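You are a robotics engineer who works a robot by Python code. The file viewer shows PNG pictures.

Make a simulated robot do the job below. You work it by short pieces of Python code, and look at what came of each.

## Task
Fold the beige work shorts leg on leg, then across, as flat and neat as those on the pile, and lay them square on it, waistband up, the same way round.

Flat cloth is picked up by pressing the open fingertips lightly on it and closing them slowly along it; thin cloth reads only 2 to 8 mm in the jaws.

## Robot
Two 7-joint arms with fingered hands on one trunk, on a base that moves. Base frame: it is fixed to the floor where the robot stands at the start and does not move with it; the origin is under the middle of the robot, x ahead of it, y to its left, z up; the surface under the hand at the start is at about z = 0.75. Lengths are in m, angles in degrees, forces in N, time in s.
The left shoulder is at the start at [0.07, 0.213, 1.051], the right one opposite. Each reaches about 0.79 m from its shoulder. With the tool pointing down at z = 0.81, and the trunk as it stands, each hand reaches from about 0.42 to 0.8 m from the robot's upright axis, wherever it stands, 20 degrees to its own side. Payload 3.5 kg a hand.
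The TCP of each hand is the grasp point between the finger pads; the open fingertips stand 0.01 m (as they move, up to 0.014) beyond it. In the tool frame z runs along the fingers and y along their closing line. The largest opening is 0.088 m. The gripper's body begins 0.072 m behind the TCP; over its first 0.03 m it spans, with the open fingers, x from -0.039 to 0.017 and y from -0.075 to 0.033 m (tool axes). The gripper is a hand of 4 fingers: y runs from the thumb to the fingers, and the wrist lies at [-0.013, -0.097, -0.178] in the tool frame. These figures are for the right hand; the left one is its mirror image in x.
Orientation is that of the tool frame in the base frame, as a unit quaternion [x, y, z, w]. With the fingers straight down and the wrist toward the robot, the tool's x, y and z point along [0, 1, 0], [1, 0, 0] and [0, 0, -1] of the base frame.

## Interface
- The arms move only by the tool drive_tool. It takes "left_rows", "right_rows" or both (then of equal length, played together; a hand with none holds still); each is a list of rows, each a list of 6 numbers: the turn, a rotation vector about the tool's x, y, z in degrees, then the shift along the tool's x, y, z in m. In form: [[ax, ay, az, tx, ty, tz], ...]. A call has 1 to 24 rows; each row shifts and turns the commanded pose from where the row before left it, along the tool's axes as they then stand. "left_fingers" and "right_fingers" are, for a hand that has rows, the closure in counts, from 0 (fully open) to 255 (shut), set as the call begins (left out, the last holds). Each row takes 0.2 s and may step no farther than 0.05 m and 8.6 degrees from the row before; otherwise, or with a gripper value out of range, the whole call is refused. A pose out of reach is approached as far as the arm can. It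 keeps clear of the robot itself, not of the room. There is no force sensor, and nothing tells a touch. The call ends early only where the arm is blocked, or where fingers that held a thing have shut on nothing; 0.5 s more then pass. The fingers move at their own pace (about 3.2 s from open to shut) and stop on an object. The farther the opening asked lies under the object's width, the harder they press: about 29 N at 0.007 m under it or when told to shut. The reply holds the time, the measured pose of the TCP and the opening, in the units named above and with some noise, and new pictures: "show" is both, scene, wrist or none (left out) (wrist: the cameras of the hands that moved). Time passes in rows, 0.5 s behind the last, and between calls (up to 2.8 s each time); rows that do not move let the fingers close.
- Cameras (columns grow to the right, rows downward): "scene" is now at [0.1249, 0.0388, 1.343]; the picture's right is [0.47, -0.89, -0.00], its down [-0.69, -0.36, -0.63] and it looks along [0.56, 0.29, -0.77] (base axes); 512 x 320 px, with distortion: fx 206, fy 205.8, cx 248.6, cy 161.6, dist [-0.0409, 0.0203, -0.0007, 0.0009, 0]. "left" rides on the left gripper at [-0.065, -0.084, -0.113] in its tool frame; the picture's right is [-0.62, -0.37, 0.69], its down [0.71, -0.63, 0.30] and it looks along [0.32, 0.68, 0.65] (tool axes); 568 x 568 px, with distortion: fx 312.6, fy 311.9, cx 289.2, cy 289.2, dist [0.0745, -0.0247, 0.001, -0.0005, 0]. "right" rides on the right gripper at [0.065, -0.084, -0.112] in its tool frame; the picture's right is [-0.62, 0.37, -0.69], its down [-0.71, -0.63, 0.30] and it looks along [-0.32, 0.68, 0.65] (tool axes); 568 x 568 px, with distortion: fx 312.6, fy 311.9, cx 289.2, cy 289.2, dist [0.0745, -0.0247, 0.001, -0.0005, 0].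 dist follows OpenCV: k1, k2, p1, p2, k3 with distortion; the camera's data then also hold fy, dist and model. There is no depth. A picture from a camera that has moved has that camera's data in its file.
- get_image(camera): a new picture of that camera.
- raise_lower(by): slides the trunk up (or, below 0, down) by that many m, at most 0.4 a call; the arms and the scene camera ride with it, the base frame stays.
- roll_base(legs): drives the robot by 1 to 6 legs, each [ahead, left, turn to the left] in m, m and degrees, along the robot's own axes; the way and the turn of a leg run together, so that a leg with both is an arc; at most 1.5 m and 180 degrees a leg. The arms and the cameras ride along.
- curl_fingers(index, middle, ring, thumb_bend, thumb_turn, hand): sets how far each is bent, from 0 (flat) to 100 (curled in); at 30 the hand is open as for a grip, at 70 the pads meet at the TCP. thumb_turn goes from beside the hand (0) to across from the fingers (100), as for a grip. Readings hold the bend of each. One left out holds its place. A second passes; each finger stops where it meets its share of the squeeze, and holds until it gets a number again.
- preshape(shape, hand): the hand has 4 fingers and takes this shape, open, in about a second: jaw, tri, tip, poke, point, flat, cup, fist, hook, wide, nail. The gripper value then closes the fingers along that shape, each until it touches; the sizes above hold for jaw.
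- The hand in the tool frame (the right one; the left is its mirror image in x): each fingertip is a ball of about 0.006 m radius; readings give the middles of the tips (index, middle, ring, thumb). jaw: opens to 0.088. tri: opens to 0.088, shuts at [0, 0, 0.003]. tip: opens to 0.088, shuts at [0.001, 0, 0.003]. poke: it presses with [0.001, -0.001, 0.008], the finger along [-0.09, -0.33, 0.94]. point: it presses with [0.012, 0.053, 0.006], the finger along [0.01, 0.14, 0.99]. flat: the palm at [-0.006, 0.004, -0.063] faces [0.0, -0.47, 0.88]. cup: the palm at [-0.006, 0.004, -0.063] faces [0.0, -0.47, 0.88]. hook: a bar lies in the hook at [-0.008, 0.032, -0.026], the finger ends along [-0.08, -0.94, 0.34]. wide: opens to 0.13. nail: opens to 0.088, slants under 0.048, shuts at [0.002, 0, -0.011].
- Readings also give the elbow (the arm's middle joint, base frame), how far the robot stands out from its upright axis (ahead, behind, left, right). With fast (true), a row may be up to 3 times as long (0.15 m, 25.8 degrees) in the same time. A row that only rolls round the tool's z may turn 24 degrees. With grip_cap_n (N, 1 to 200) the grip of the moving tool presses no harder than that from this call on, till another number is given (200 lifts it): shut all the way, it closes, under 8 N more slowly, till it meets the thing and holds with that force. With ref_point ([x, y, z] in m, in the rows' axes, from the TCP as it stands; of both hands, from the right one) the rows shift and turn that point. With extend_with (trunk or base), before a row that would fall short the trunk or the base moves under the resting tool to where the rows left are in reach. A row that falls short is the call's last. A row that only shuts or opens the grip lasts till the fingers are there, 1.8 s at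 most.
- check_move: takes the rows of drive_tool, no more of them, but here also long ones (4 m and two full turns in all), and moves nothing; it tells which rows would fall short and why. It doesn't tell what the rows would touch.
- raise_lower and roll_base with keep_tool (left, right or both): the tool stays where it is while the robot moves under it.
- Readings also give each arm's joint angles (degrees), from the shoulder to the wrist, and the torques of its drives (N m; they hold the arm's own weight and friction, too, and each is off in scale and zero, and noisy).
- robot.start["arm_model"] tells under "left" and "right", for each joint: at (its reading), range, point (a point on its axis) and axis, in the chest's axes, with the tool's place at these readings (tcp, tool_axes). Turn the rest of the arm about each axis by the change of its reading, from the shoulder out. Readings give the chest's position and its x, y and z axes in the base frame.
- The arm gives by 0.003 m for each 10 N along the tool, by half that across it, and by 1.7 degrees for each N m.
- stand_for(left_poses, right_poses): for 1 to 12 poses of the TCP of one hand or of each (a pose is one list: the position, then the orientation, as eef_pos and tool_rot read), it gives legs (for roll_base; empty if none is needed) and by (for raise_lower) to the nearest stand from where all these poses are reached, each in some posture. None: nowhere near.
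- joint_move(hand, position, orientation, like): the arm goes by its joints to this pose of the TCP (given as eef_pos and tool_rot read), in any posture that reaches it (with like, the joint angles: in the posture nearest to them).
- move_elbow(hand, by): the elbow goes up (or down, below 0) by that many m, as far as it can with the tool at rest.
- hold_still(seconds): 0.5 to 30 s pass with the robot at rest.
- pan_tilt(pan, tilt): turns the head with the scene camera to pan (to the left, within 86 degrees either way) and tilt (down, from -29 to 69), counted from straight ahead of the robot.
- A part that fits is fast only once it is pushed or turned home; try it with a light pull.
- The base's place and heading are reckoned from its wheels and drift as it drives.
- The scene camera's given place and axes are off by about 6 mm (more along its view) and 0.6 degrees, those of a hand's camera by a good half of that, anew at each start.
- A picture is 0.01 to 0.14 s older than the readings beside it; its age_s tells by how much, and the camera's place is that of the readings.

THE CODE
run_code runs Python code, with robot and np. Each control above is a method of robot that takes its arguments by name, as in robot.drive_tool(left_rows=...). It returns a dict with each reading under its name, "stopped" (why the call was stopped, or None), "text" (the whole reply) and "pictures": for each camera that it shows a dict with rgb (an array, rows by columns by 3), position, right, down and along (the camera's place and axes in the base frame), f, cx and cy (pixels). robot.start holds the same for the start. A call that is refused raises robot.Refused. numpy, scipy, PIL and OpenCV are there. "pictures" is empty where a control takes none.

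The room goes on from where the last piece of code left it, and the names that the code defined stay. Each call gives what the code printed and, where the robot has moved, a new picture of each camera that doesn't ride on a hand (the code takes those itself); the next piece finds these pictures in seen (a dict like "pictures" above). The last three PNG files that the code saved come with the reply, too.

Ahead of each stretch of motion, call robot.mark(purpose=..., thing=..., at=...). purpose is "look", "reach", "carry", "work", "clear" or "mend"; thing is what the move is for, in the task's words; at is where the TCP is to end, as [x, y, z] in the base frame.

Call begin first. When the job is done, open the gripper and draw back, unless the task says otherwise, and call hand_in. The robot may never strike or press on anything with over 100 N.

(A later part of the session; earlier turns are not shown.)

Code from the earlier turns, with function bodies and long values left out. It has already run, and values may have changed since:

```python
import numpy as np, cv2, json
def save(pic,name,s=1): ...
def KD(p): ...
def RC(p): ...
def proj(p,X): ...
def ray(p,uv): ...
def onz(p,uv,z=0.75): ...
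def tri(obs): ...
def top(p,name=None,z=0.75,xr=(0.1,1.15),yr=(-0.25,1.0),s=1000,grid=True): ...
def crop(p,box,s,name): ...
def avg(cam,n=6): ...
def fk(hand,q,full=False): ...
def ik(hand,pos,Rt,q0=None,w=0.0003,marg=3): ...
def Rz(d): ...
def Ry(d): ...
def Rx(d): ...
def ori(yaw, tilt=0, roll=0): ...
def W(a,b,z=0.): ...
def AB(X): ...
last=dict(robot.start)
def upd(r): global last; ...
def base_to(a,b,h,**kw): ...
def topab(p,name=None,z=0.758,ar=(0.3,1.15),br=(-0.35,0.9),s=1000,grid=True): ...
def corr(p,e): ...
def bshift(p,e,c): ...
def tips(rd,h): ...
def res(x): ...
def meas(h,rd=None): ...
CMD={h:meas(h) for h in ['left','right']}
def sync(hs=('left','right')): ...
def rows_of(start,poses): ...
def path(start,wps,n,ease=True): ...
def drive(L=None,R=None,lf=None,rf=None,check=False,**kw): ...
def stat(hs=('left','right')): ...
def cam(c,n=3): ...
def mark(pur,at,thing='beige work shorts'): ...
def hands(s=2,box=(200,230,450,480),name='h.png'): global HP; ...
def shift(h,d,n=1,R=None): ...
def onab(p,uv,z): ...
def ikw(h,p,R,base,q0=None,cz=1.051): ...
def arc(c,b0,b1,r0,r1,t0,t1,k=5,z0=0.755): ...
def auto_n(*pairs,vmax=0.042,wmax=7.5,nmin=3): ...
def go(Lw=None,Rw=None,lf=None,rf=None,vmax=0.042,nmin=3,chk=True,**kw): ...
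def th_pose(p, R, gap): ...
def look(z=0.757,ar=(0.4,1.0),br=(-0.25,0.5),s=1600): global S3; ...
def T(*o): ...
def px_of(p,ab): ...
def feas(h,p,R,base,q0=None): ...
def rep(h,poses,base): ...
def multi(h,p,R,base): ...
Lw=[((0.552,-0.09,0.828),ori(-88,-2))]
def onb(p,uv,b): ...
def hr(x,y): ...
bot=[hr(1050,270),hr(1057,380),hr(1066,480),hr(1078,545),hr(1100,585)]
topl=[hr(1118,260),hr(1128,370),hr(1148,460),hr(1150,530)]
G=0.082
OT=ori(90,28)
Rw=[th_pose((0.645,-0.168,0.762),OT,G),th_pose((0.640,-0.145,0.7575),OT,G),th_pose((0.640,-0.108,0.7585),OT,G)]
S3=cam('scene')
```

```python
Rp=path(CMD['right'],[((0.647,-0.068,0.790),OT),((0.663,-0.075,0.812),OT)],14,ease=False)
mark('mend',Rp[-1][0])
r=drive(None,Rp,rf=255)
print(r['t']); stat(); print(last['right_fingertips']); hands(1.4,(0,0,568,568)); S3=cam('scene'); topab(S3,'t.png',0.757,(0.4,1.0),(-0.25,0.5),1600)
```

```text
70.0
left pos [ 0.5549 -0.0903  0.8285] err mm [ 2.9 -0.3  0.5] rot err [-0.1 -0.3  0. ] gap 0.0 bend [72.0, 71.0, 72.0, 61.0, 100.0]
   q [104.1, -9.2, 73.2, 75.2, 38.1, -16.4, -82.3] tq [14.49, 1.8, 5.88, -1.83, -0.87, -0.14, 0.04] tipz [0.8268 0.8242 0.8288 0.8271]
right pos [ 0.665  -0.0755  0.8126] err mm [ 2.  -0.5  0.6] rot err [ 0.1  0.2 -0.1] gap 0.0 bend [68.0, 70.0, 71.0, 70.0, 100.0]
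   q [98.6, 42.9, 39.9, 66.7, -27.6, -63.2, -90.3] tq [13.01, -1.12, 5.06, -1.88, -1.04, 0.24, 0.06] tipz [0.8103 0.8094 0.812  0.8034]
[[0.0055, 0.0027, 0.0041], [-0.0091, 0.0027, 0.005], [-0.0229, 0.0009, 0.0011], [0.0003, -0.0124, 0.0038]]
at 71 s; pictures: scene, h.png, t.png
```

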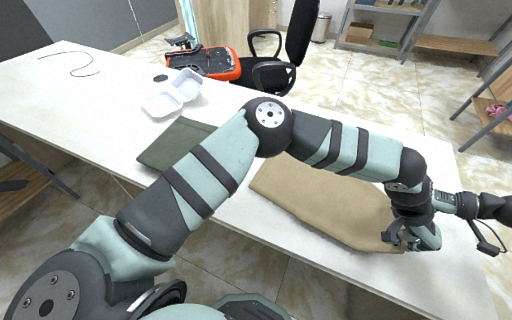

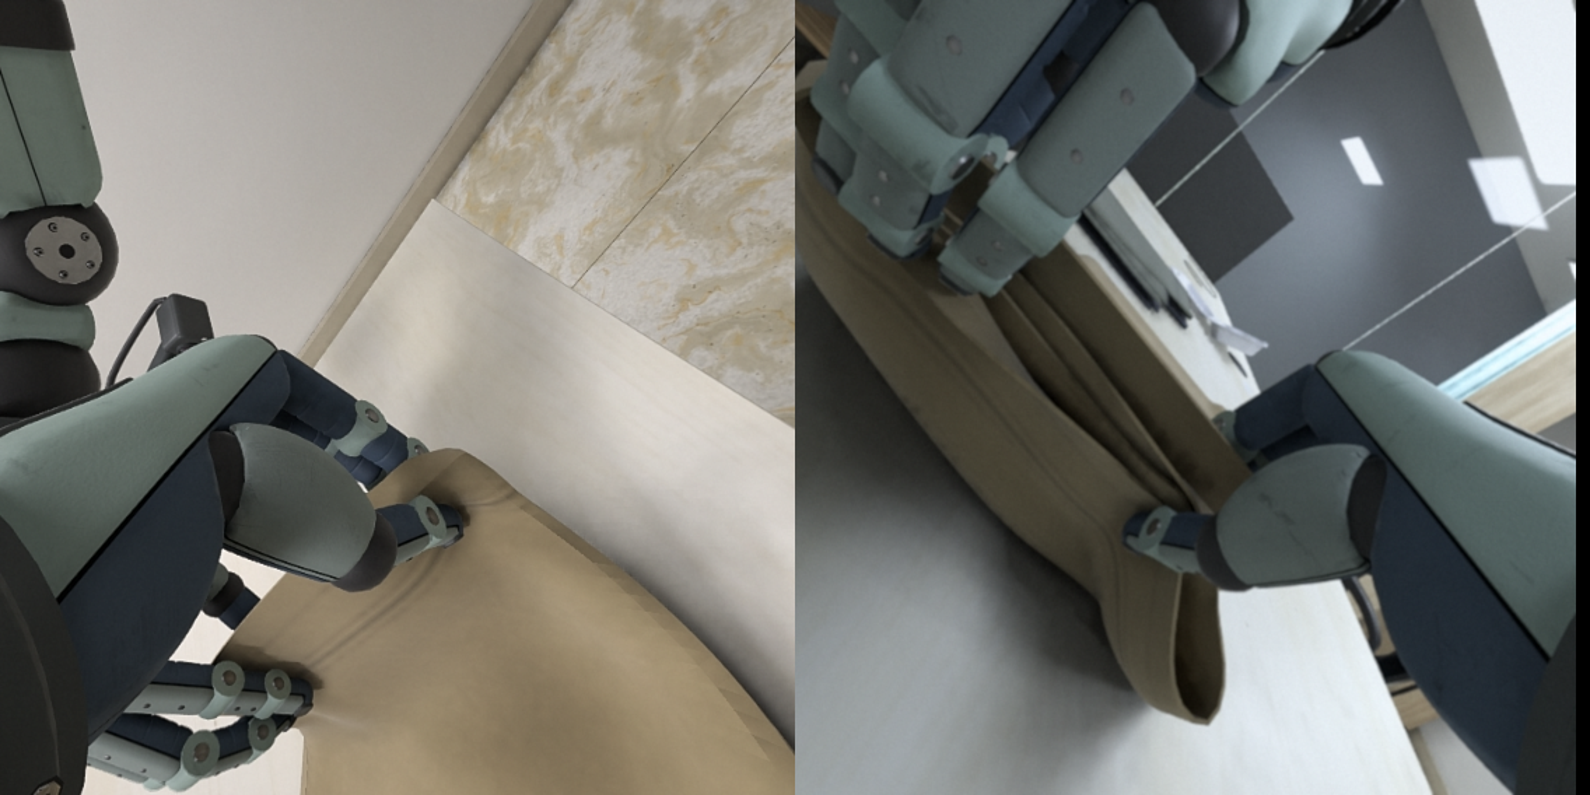

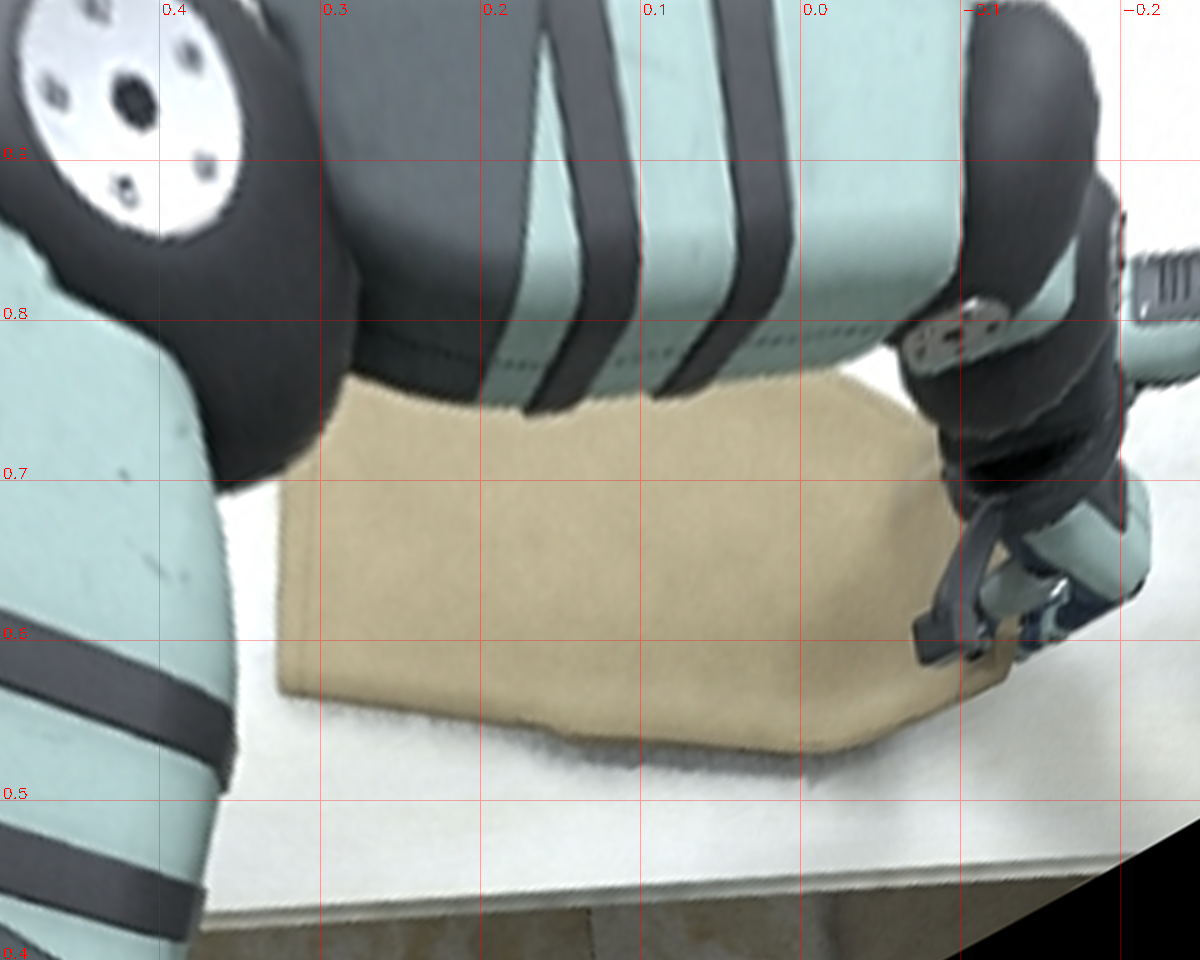

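```python
import time
t0=time.time()
QL=[[110,-15,30,80,10,20,60],[100,-18,70,70,40,20,40],[130,-15,-10,100,-30,10,70]]
QR=[[107,12,42,89,37,43,-10],[100,40,36,70,-28,-58,-94]]
def multi(h,p,R,base,cz=1.051):
    out=None
    for q0 in (QL if h=='left' else QR):
        q,e,an=ikw(h,p,R,base,q0,cz)
        if out is None or e<out[1]: out=(q,e,an)
        if e<0.001: break
    return out
for base in [(0.16,-0.15,35),(0.16,-0.08,30),(0.16,-0.2,35),(0.16,-0.12,25),(0.17,-0.2,42),(0.15,-0.02,20)]:
    s=''
    for yw in [60,75,90]:
        q,e,an=multi('left',(0.57,0.125,0.765),ori(yw,20),base); s+=' L%d:%s'%(yw,'ok(%d,%d)'%(q[1],q[3]) if e<0.002 else '%.3f'%e)
    for yw in [80,90,100]:
        q,e,an=multi('right',(0.77,0.125,0.765),ori(yw,20),base); s+=' R%d:%s'%(yw,'ok(%d)'%q[3] if e<0.002 else '%.3f'%e)
    print(base,s)
print('end of fold')
for base in [(0.15,0.05,25),(0.15,0.1,20),(0.16,0.0,30),(0.119,0.273,0)]:
    Ls=[((0.558,0.11,0.96),ori(-88,0)),((0.56,0.22,0.93),ori(-88,15)),((0.563,0.325,0.785),ori(-88,28)),((0.563,0.38,0.775),ori(-88,-15))]
    Rs=[((0.668,0.11,0.96),ori(90,0)),((0.67,0.22,0.93),ori(90,-15)),((0.673,0.325,0.785),ori(90,-28)),((0.673,0.39,0.785),ori(90,15))]
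    print(base,'L',rep('left',Ls,base),'| R',rep('right',Rs,base))
print(time.time()-t0)
```

```text
(0.16, -0.15, 35)  L60:0.009 L75:0.019 L90:0.029 R80:ok(68) R90:ok(58) R100:ok(45)
(0.16, -0.08, 30)  L60:0.019 L75:0.028 L90:0.037 R80:ok(74) R90:ok(64) R100:ok(52)
(0.16, -0.2, 35)  L60:ok(-19,91) L75:0.009 L90:0.020 R80:ok(57) R90:ok(44) R100:ok(25)
(0.16, -0.12, 25)  L60:0.008 L75:0.015 L90:0.023 R80:ok(59) R90:ok(47) R100:ok(29)
(0.17, -0.2, 42)  L60:0.003 L75:0.015 L90:0.026 R80:ok(71) R90:ok(62) R100:ok(49)
(0.15, -0.02, 20)  L60:0.023 L75:0.030 L90:0.037 R80:ok(65) R90:ok(53) R100:ok(38)
end of fold
(0.15, 0.05, 25) L  ok(86) ok(88) ok(65) ok(77) | R  ok(103) ok(81) X0.005 ok(56)
(0.15, 0.1, 20) L  ok(89) ok(96) ok(79) ok(87) | R  ok(102) ok(84) ok(40) ok(63)
(0.16, 0.0, 30) L  ok(85) ok(81) ok(49) ok(67) | R  ok(105) ok(79) X0.006 X0.006
(0.119, 0.273, 0) L  ok(78) ok(104) ok(102) ok(103) | R  ok(74) ok(70) X0.004 ok(55)
3.203556537628174
at 71 s; pictures: none, as the robot has not moved
```

```python
QL=[last['left_joint angles'],[130,-8,20,90,-20,-15,-60],[120,20,20,70,0,-60,-140]]
def f(h,p,R,base,cz=1.051):
    q,e,an=multi(h,p,R,base,cz); return 'ok(%d,%d,%d,%d)'%(q[1],q[3],q[5],q[6]) if e<0.002 and an<1 else 'X%.3f'%e
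for base in [(0.15,0.1,20),(0.15,0.16,12),(0.16,0.2,10),(0.15,0.22,5),(0.15,0.26,0),(0.17,0.22,5)]:
    print(base,'endR',f('right',(0.673,0.325,0.785),ori(90,-28),base),'pickL',f('left',(0.56,0.125,0.765),ori(-90,-22),base),'pickR',f('right',(0.765,0.115,0.765),ori(90,20),base),
          'liftL',f('left',(0.56,0.2,1.05),ori(-90,-10),base),'liftR',f('right',(0.765,0.2,1.05),ori(90,10),base))
for base in [(0.08,0.75,-20),(0.1,0.62,0),(0.1,0.7,-12),(0.1,0.8,-30)]:
  for cz in [1.051,1.15]:
    print(base,cz,'L',f('left',(0.68,0.72,1.02),ori(-177,-10),base,cz),f('left',(0.60,0.72,0.92),ori(-177,-20),base,cz),f('left',(0.505,0.715,0.795),ori(-177,-22),base,cz),
      'R',f('right',(0.68,0.51,1.02),ori(3,10),base,cz),f('right',(0.515,0.505,0.795),ori(3,20),base,cz))
```

```text
(0.15, 0.1, 20) endR ok(-19,40,-54,-66) pickL ok(-13,80,-24,-98) pickR ok(38,67,-39,-83) liftL ok(7,79,-61,-101) liftR ok(22,60,-59,-65)
(0.15, 0.16, 12) endR ok(-19,45,-49,-79) pickL ok(-12,81,-21,-91) pickR ok(32,57,-49,-84) liftL ok(10,84,-54,-94) liftR ok(18,53,-65,-66)
(0.16, 0.2, 10) endR ok(-18,61,-46,-65) pickL ok(-16,78,-21,-87) pickR ok(35,57,-52,-86) liftL ok(8,85,-50,-89) liftR ok(21,58,-66,-68)
(0.15, 0.22, 5) endR ok(-19,48,-47,-86) pickL ok(-14,77,-20,-85) pickR ok(27,43,-62,-89) liftL ok(10,85,-48,-88) liftR ok(14,43,-74,-68)
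(0.15, 0.26, 0) endR ok(-19,49,-46,-92) pickL ok(-15,74,-20,-83) pickR ok(19,25,-75,-99) liftL ok(10,85,-45,-83) liftR ok(9,31,-82,-72)
(0.17, 0.22, 5) endR ok(-19,60,-45,-71) pickL ok(-13,83,-17,-82) pickR ok(30,53,-56,-87) liftL ok(12,90,-46,-84) liftR ok(18,55,-68,-68)
(0.08, 0.75, -20) 1.051 L X0.006 ok(4,84,-69,-157) ok(14,107,-35,-156) R ok(8,71,-14,-36) ok(28,125,48,-48)
(0.08, 0.75, -20) 1.15 L ok(3,37,-101,-140) ok(5,85,-56,-162) ok(9,101,-26,-158) R ok(10,78,-1,-35) ok(8,113,54,-49)
(0.1, 0.62, 0) 1.051 L X0.014 ok(-5,81,-73,-164) ok(4,108,-39,-168) R ok(22,97,1,-18) X0.004
(0.1, 0.62, 0) 1.15 L ok(-9,18,-111,-161) ok(-5,82,-60,-168) ok(-1,101,-29,-168) R ok(22,103,14,-14) ok(29,128,84,-22)
(0.1, 0.7, -12) 1.051 L X0.004 ok(1,87,-69,-161) ok(12,110,-34,-160) R ok(18,87,-4,-29) ok(30,136,62,-29)
(0.1, 0.7, -12) 1.15 L ok(0,42,-100,-143) ok(2,87,-55,-165) ok(6,104,-24,-161) R ok(18,94,8,-27) ok(-16,123,71,0)
(0.1, 0.8, -30) 1.051 L ok(11,47,-105,-130) ok(13,92,-63,-157) ok(22,113,-30,-148) R ok(1,62,-21,-38) ok(27,118,37,-58)
(0.1, 0.8, -30) 1.15 L ok(10,59,-90,-142) ok(16,93,-49,-159) ok(16,106,-20,-151) R ok(2,69,-8,-39) ok(15,106,41,-62)
at 71 s; pictures: none, as the robot has not moved
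```

```python
def arcb(c,a0,a1,r0,r1,t0,t1,k=5,z0=0.757):
    return [np.array([a0+(a1-a0)*s,c-(r0+(r1-r0)*s)*np.cos(np.radians(t0+(t1-t0)*s)),z0+(r0+(r1-r0)*s)*np.sin(np.radians(t0+(t1-t0)*s))]) for s in np.arange(1,k+1)/k]
Lw=[(p,ori(-89,t)) for p,t in zip(arcb(0.106,0.552,0.557,0.209,0.205,20,100),[-4,-4,0,4,10])]
Rw=[(p,ori(90,t)) for p,t in zip(arcb(0.106,0.663,0.668,0.190,0.200,17,100),[25,18,10,2,-6])]
print(Lw[-1][0],Rw[-1][0])
print(f('left',*Lw[-1],(0.16,0.18,11)),f('right',*Rw[-1],(0.16,0.18,11)))
mark('work',Rw[-1][0])
r=go(Lw,Rw,vmax=0.032)
stat(); hands(1.4,(0,0,568,568)); S3=cam('scene'); save(S3,'s.png',2.5)
```

```text
[0.557  0.1416 0.9589] [0.668  0.1407 0.954 ]
ok(18,101,-26,-85) ok(29,97,-44,-84)
left pos [0.5594 0.1445 0.9585] err mm [ 2.4  2.9 -0.4] rot err [-0.   0.1 -0.1] gap 0.0 bend [71.0, 71.0, 72.0, 62.0, 100.0]
   q [114.5, 41.8, 81.1, 108.2, 40.8, -30.9, -91.4] tq [13.15, -2.09, 5.88, -1.35, -0.76, -0.46, 0.15] tipz [0.9567 0.9542 0.9585 0.9539]
right pos [0.6698 0.1433 0.9548] err mm [1.8 2.5 0.8] rot err [-0.1 -0.  -0. ] gap 0.0 bend [70.0, 71.0, 72.0, 69.0, 100.0]
   q [128.5, 2.2, 38.8, 68.0, 3.8, -55.3, -71.5] tq [15.09, 3.34, 2.97, -4.66, -0.57, 0.55, -0.01] tipz [0.9501 0.9515 0.9539 0.9524]
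at 74 s; pictures: scene, h.png, s.png
```

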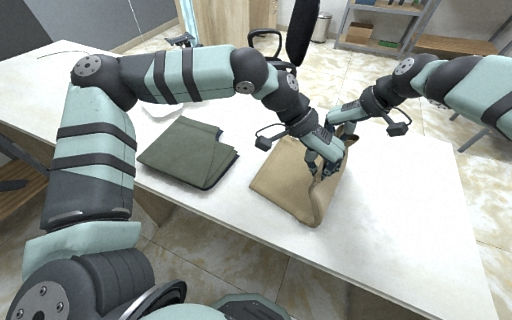

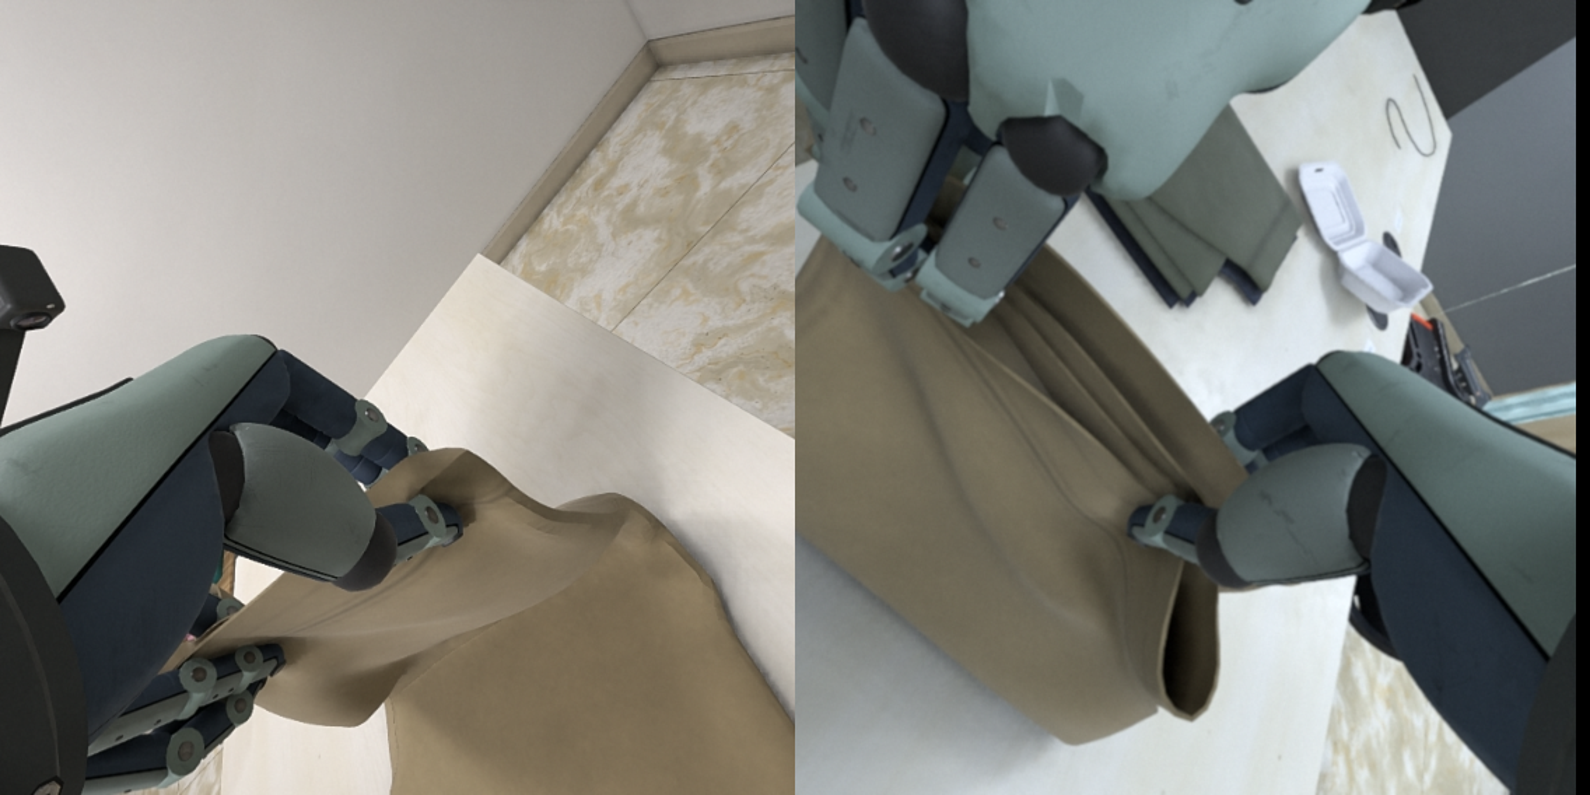

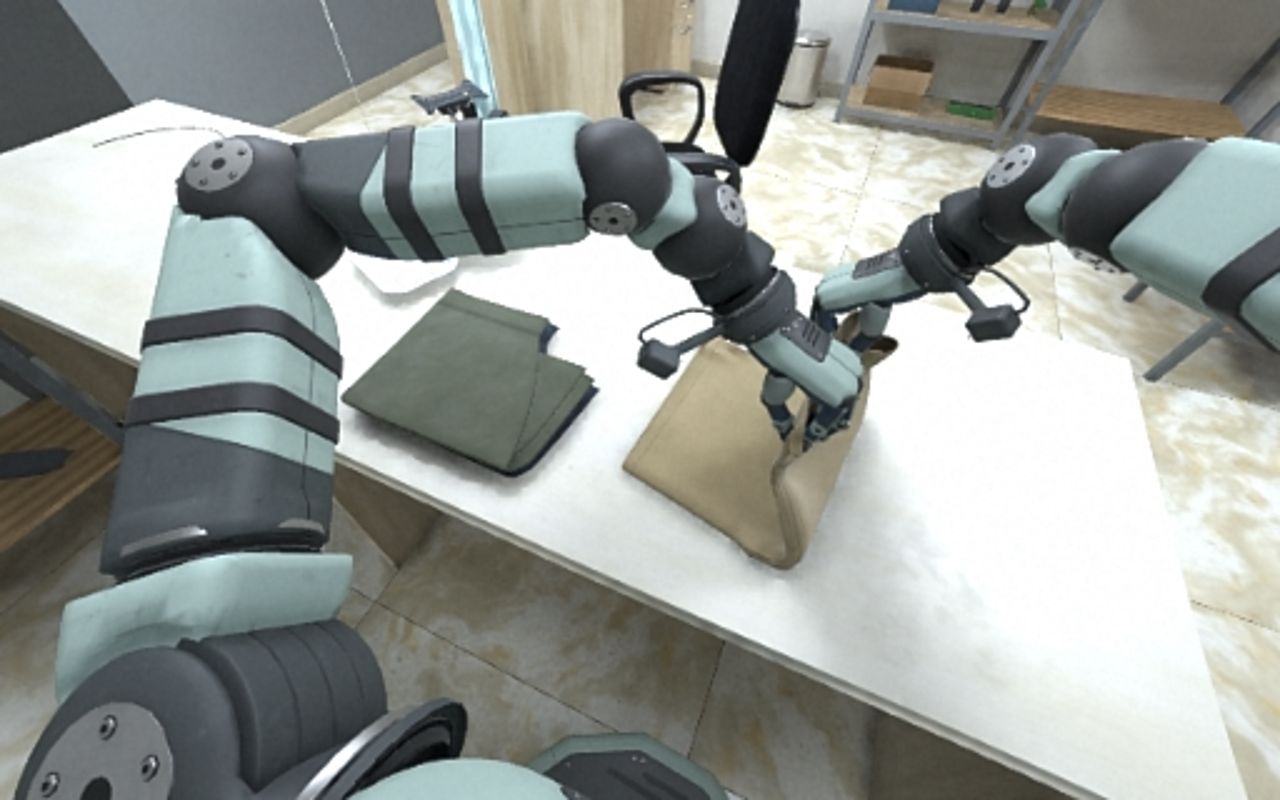

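```python
mark('work',(0.673,0.322,0.79))
r=base_to(0.16,0.18,11,keep_tool='both')
print(r['stopped'],last['robot x, y, heading'],AB([*last['robot x, y, heading'][:2],0])); stat(); sync()
hands(1.4,(0,0,568,568)); S3=cam('scene'); topab(S3,'t.png',0.757,(0.4,1.0),(-0.05,0.8),1400)
```

```text
None [0.1174, 0.2136, 23.5] [0.1618 0.1823 0.    ]
left pos [0.5592 0.1413 0.9584] err mm [ 2.2 -0.3 -0.5] rot err [ 0.1  0.  -0.4] gap 0.0 bend [71.0, 71.0, 72.0, 62.0, 100.0]
   q [112.3, 18.9, 85.6, 103.4, 36.9, -25.5, -84.5] tq [12.79, 1.17, 6.15, -1.47, -0.87, -0.43, 0.13] tipz [0.9566 0.9541 0.9585 0.9538]
right pos [0.6697 0.1398 0.9542] err mm [ 1.7 -0.9  0.2] rot err [ 0.1  0.  -0.6] gap 0.0 bend [70.0, 71.0, 72.0, 69.0, 100.0]
   q [146.5, 26.0, 26.1, 99.6, 7.7, -44.9, -77.7] tq [11.06, -1.5, 4.14, -5.15, -0.68, 0.47, 0.02] tipz [0.9495 0.9509 0.9533 0.9517]
at 77 s; pictures: scene, h.png, t.png
```

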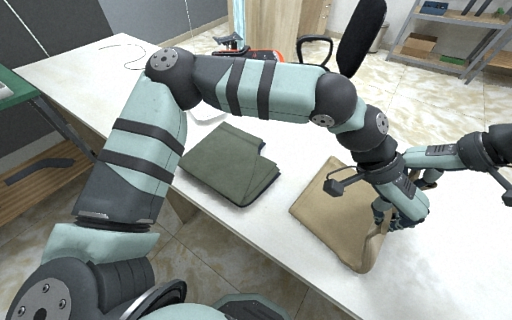

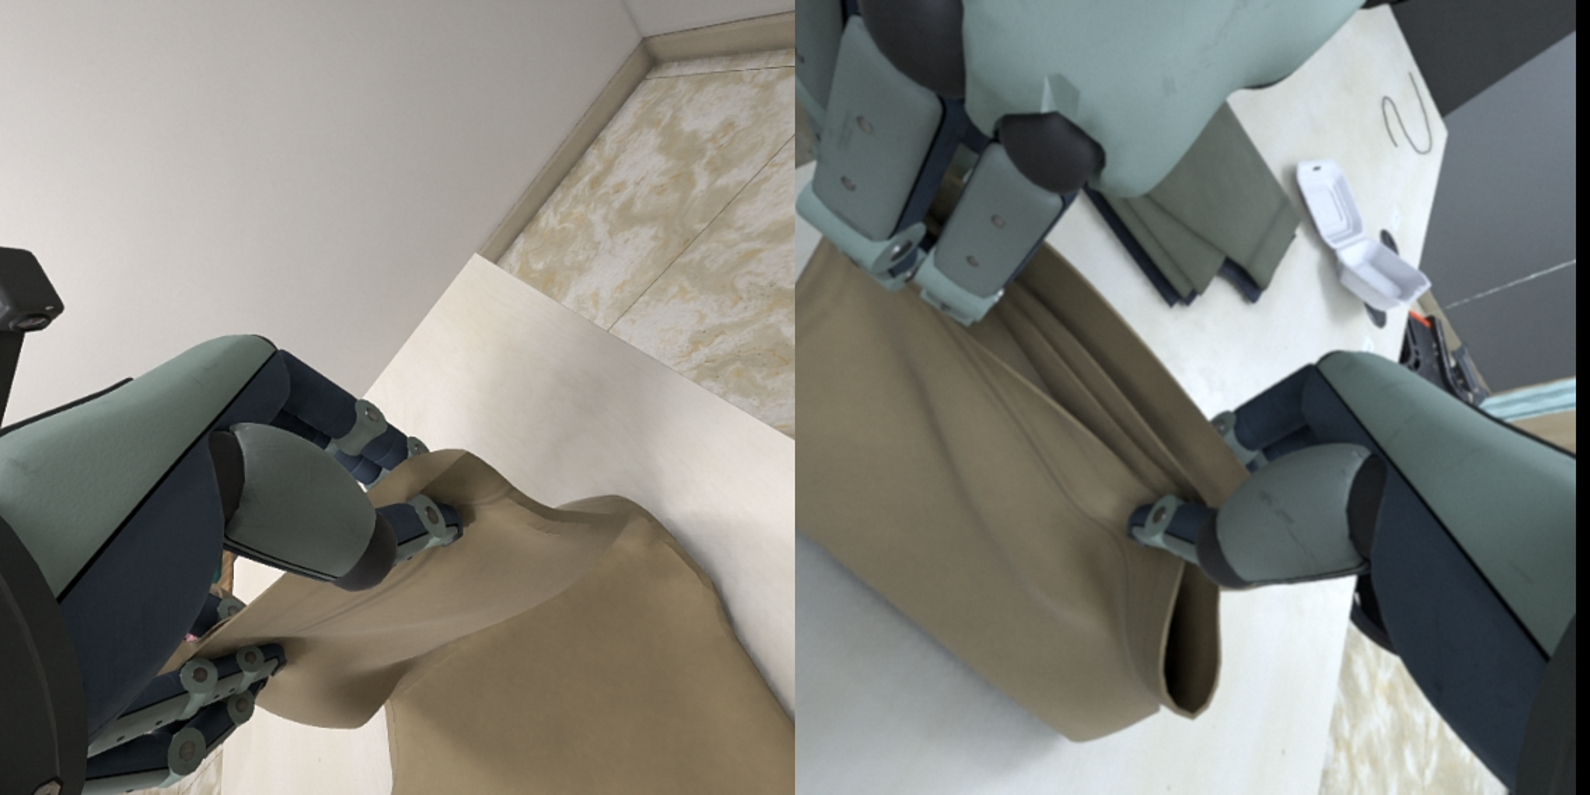

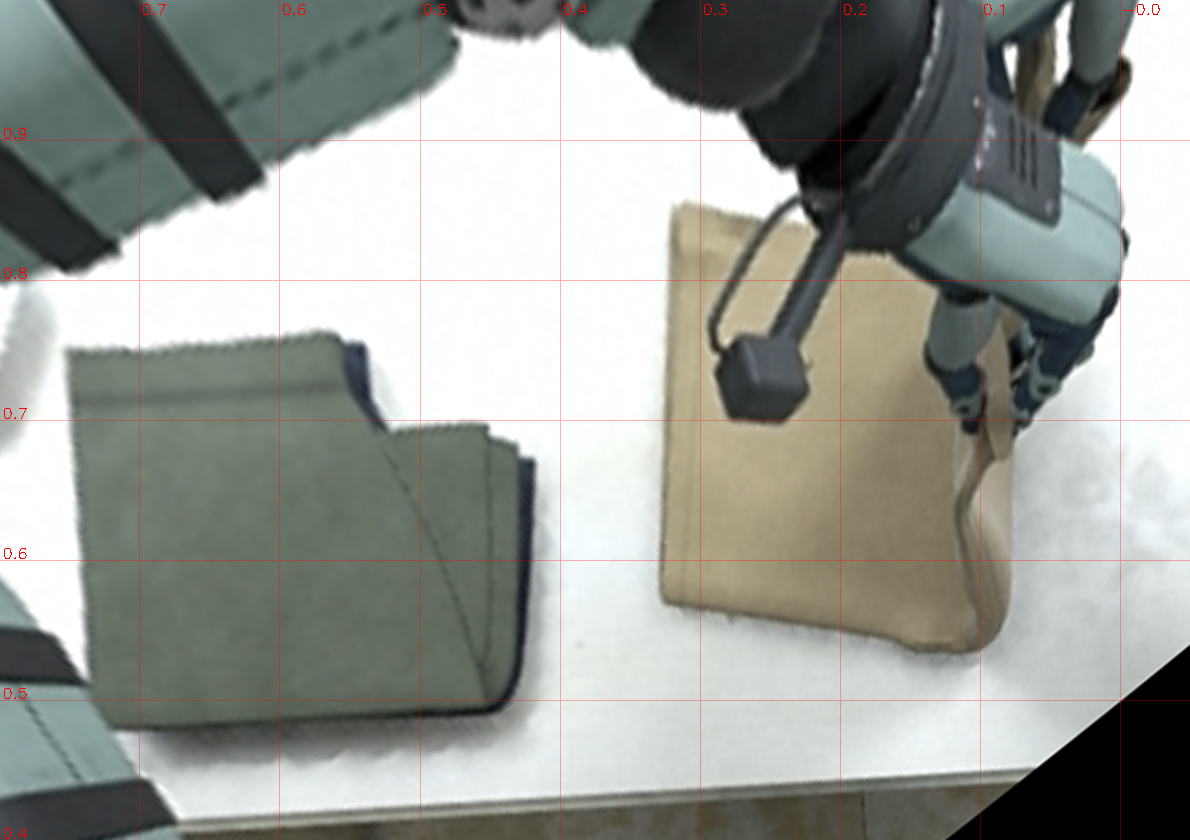

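```python
Lw=[(p,ori(-90,t)) for p,t in zip(arcb(0.106,0.559,0.567,0.205,0.219,100,171),[15,20,25,29,31])]
Rw=[(p,ori(89,t)) for p,t in zip(arcb(0.106,0.670,0.677,0.200,0.219,100,171),[-12,-19,-25,-29,-31])]
print(Lw[-1][0],Rw[-1][0])
mark('work',Rw[-1][0])
r=go(Lw,Rw,vmax=0.028)
stat(); look(0.765,(0.4,1.0),(-0.05,0.6),1600)
```

```text
[0.567  0.3223 0.7913] [0.677  0.3223 0.7913]
left pos [0.567  0.325  0.7917] err mm [-0.   2.7  0.4] rot err [ 0.3 -0.4  0.2] gap 0.0 bend [71.0, 71.0, 72.0, 62.0, 100.0]
   q [86.0, 50.0, 70.6, 99.5, 16.6, -42.7, -123.1] tq [12.54, 0.19, 5.33, 1.06, -0.54, -0.39, 0.13] tipz [0.7885 0.7893 0.7916 0.7842]
right pos [0.6765 0.3239 0.791 ] err mm [-0.5  1.6 -0.3] rot err [ 0.1  0.1 -0.2] gap 0.0 bend [70.0, 71.0, 72.0, 69.0, 100.0]
   q [113.9, -21.5, 25.9, 57.4, 16.9, -50.1, -62.7] tq [15.23, 4.74, 1.04, -4.71, -0.04, 0.41, 0.02] tipz [0.7861 0.7872 0.7903 0.7936]
at 80 s; pictures: scene, h.png, t.png
```

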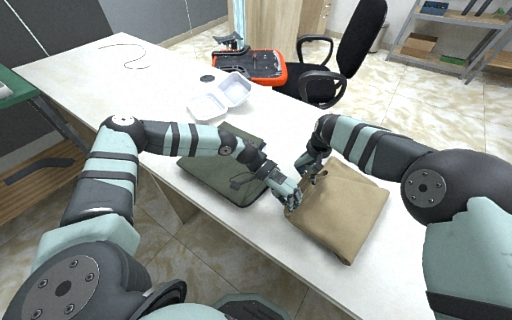

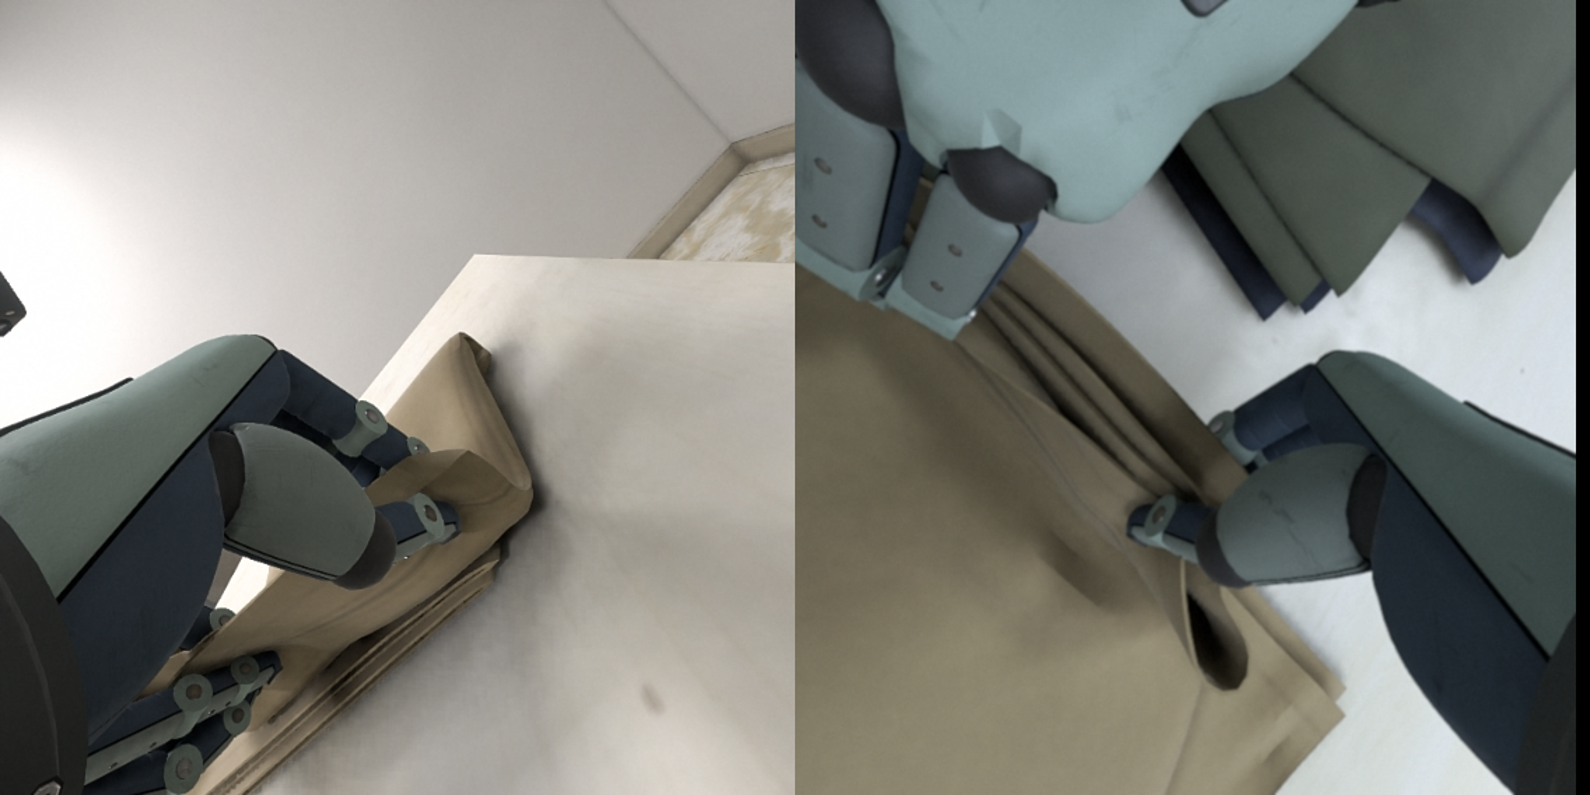

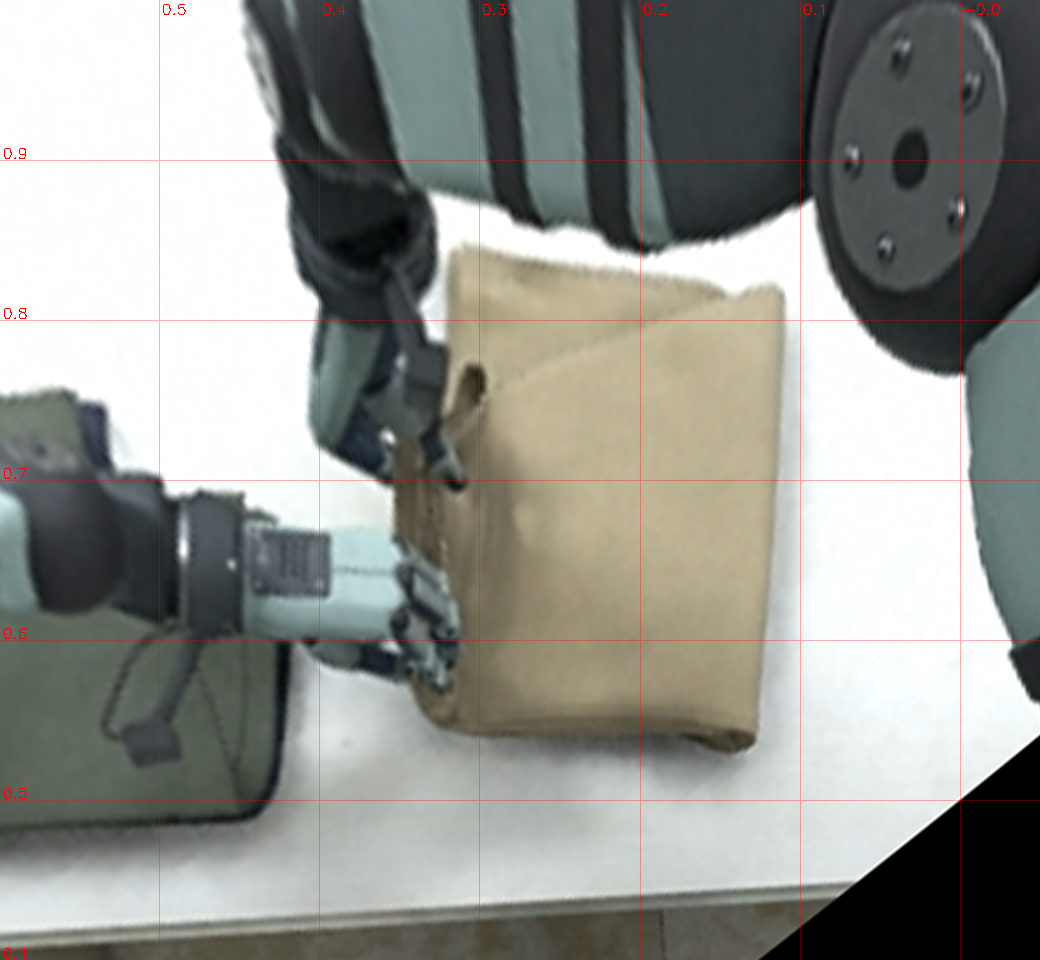

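```python
G=0.045
def fi_pose(p,R,gap): # TCP pose that puts the index/middle tip line centre at p
    return (np.array(p)-R@np.array([0,(gap/2+0.0062),0.003]),R)
mark('clear',(0.68,0.37,0.79))
r=drive(shift('left',(0,0.004,-0.003),4),shift('right',(0,0.004,-0.003),4),lf=125,rf=125)
Lw=[((0.567,0.345,0.792),ori(-91,8)),fi_pose((0.568,0.345,0.783),ori(-92,-14),G)]
Rw=[((0.677,0.345,0.792),ori(88,-8)),th_pose((0.678,0.338,0.779),ori(87,14),G)]
r=go(Lw,Rw,vmax=0.02)
stat(); look(0.765,(0.4,1.0),(-0.05,0.6),1600)
```

```text
left pos [0.5687 0.371  0.7935] err mm [-0.2 -1.1  0.6] rot err [-0.  -0.1  0.1] gap 0.045 bend [49.0, 50.0, 50.0, 50.0, 100.0]
   q [110.1, 34.0, 62.0, 105.6, 48.9, -22.8, -116.6] tq [13.42, -0.52, 5.59, -1.3, -0.5, -0.12, -0.02] tipz [0.7838 0.7837 0.7866 0.7984]
right pos [0.6793 0.3645 0.7882] err mm [-0.1 -0.9  0.3] rot err [ 0.1 -0.1  0.1] gap 0.0452 bend [49.0, 50.0, 49.0, 51.0, 100.0]
   q [105.3, 8.2, 42.1, 79.8, -7.1, -15.7, -74.1] tq [14.27, 1.38, 4.91, -2.27, -1.21, 0.12, 0.03] tipz [0.7912 0.7921 0.7945 0.7773]
at 86 s; pictures: scene, h.png, t.png
```

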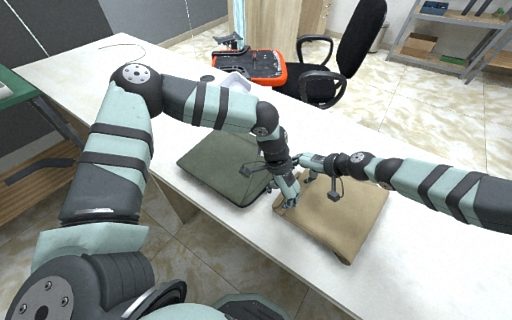

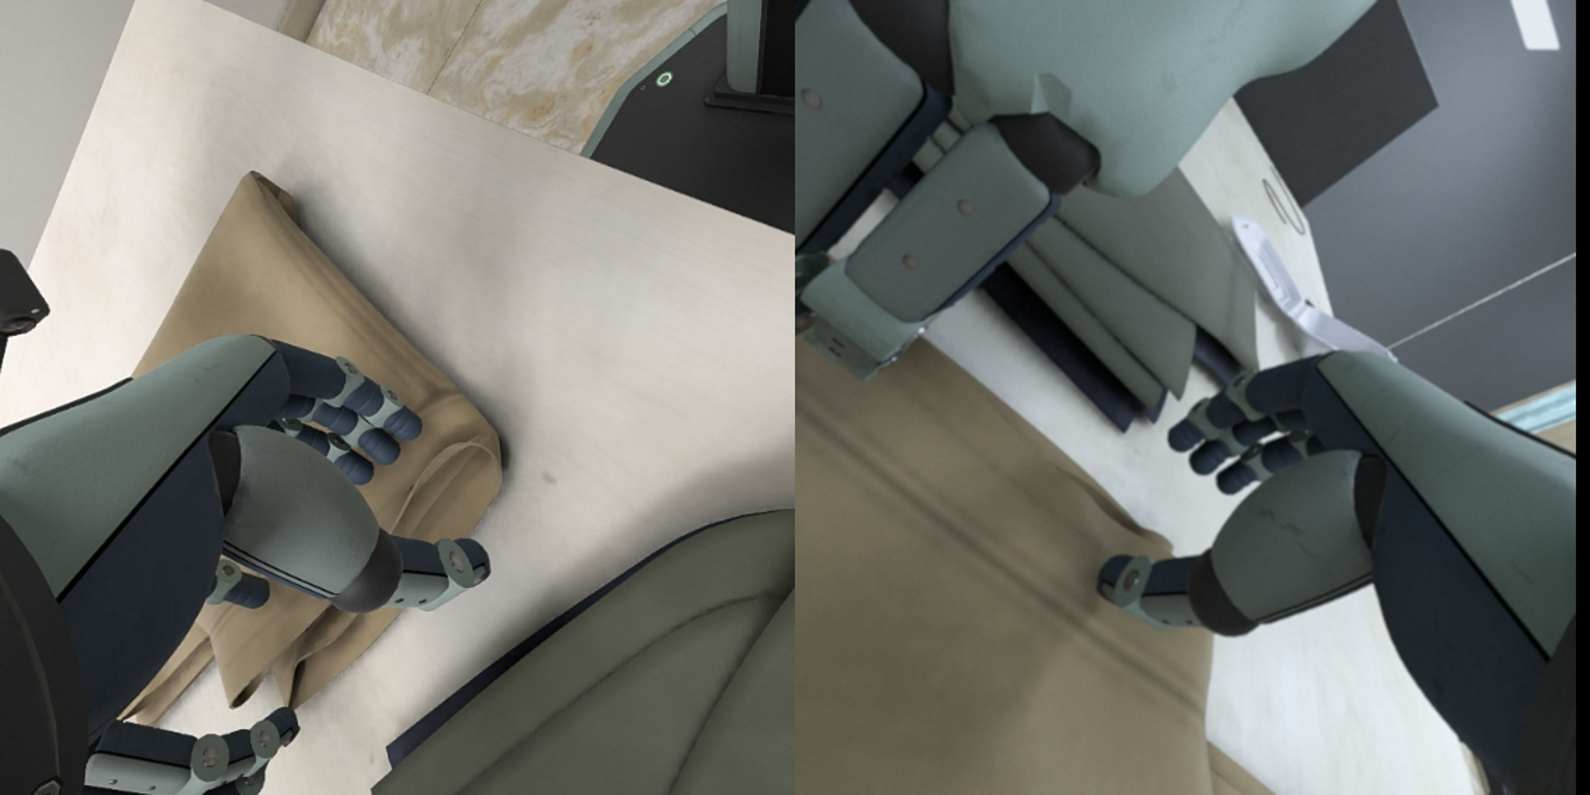

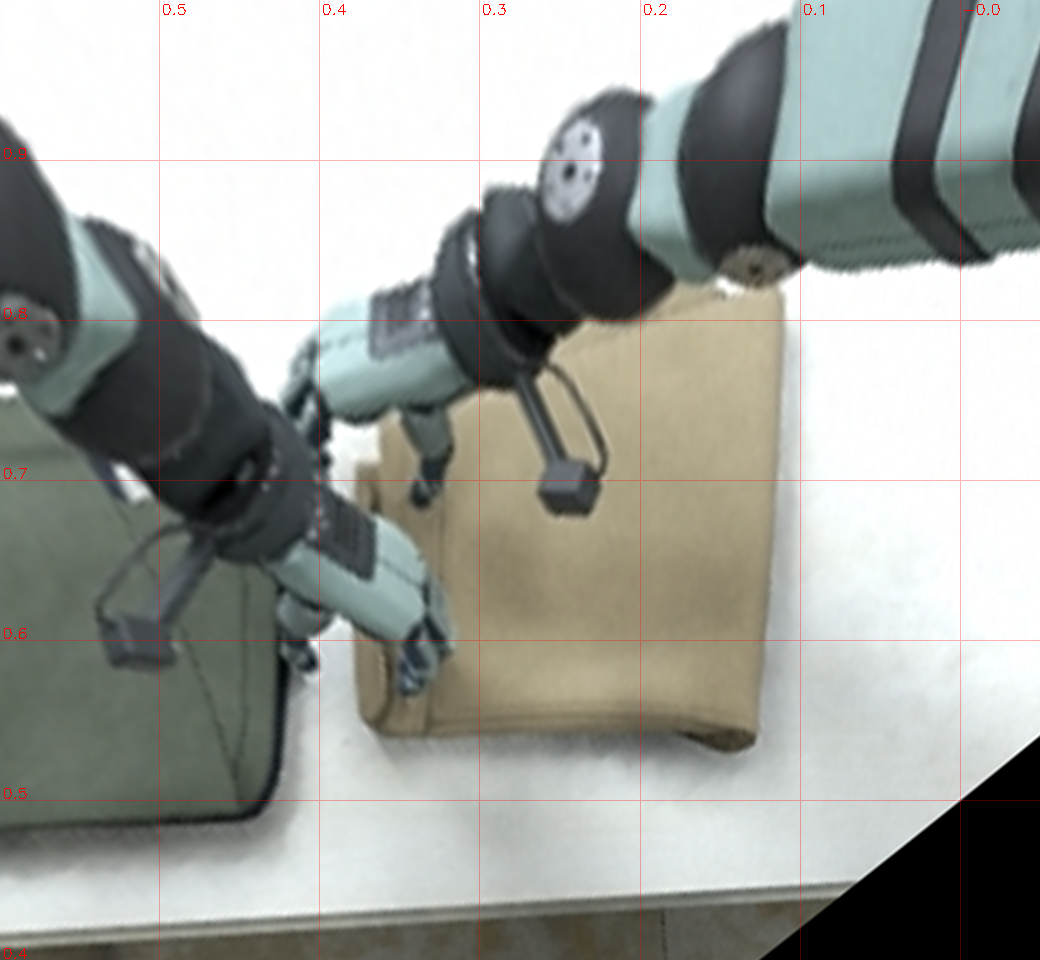

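```python
G=0.07
OLp,ORp=ori(-93,-22),ori(87,22)
Lw=[(CMD['left'][0]+np.array([0,-0.005,0.04]),ori(-92,-14)),((0.566,0.2,0.86),ori(-93,-18)),fi_pose((0.566,0.085,0.80),OLp,G)]
Rw=[(CMD['right'][0]+np.array([0.005,-0.005,0.04]),ori(87,14)),((0.745,0.2,0.86),ori(87,18)),th_pose((0.768,0.07,0.80),ORp,G)]
mark('reach',(0.77,0.135,0.765))
r=go(Lw,Rw,lf=54,rf=54)
stat(); look(0.765,(0.4,1.0),(-0.05,0.6),1600)
```

```text
left pos [0.5679 0.121  0.8177] err mm [-0.  -1.  -0.5] rot err [0.2 0.  0. ] gap 0.0691 bend [38.0, 39.0, 38.0, 39.0, 99.0]
   q [110.9, -12.8, 71.4, 81.3, 53.6, -24.8, -91.8] tq [13.06, 3.86, 4.89, -2.36, -0.38, 0.02, 0.03] tipz [0.7983 0.799  0.8014 0.8312]
right pos [0.77   0.1067 0.8168] err mm [ 0.  -0.7 -0.5] rot err [-0.1  0.1  0. ] gap 0.0713 bend [39.0, 39.0, 39.0, 37.0, 98.0]
   q [105.1, 39.4, 33.6, 69.8, -22.9, -47.9, -85.0] tq [13.84, -1.74, 4.97, -2.32, -1.09, 0.12, 0.03] tipz [0.828  0.8294 0.8322 0.7983]
at 90 s; pictures: scene, h.png, t.png
```

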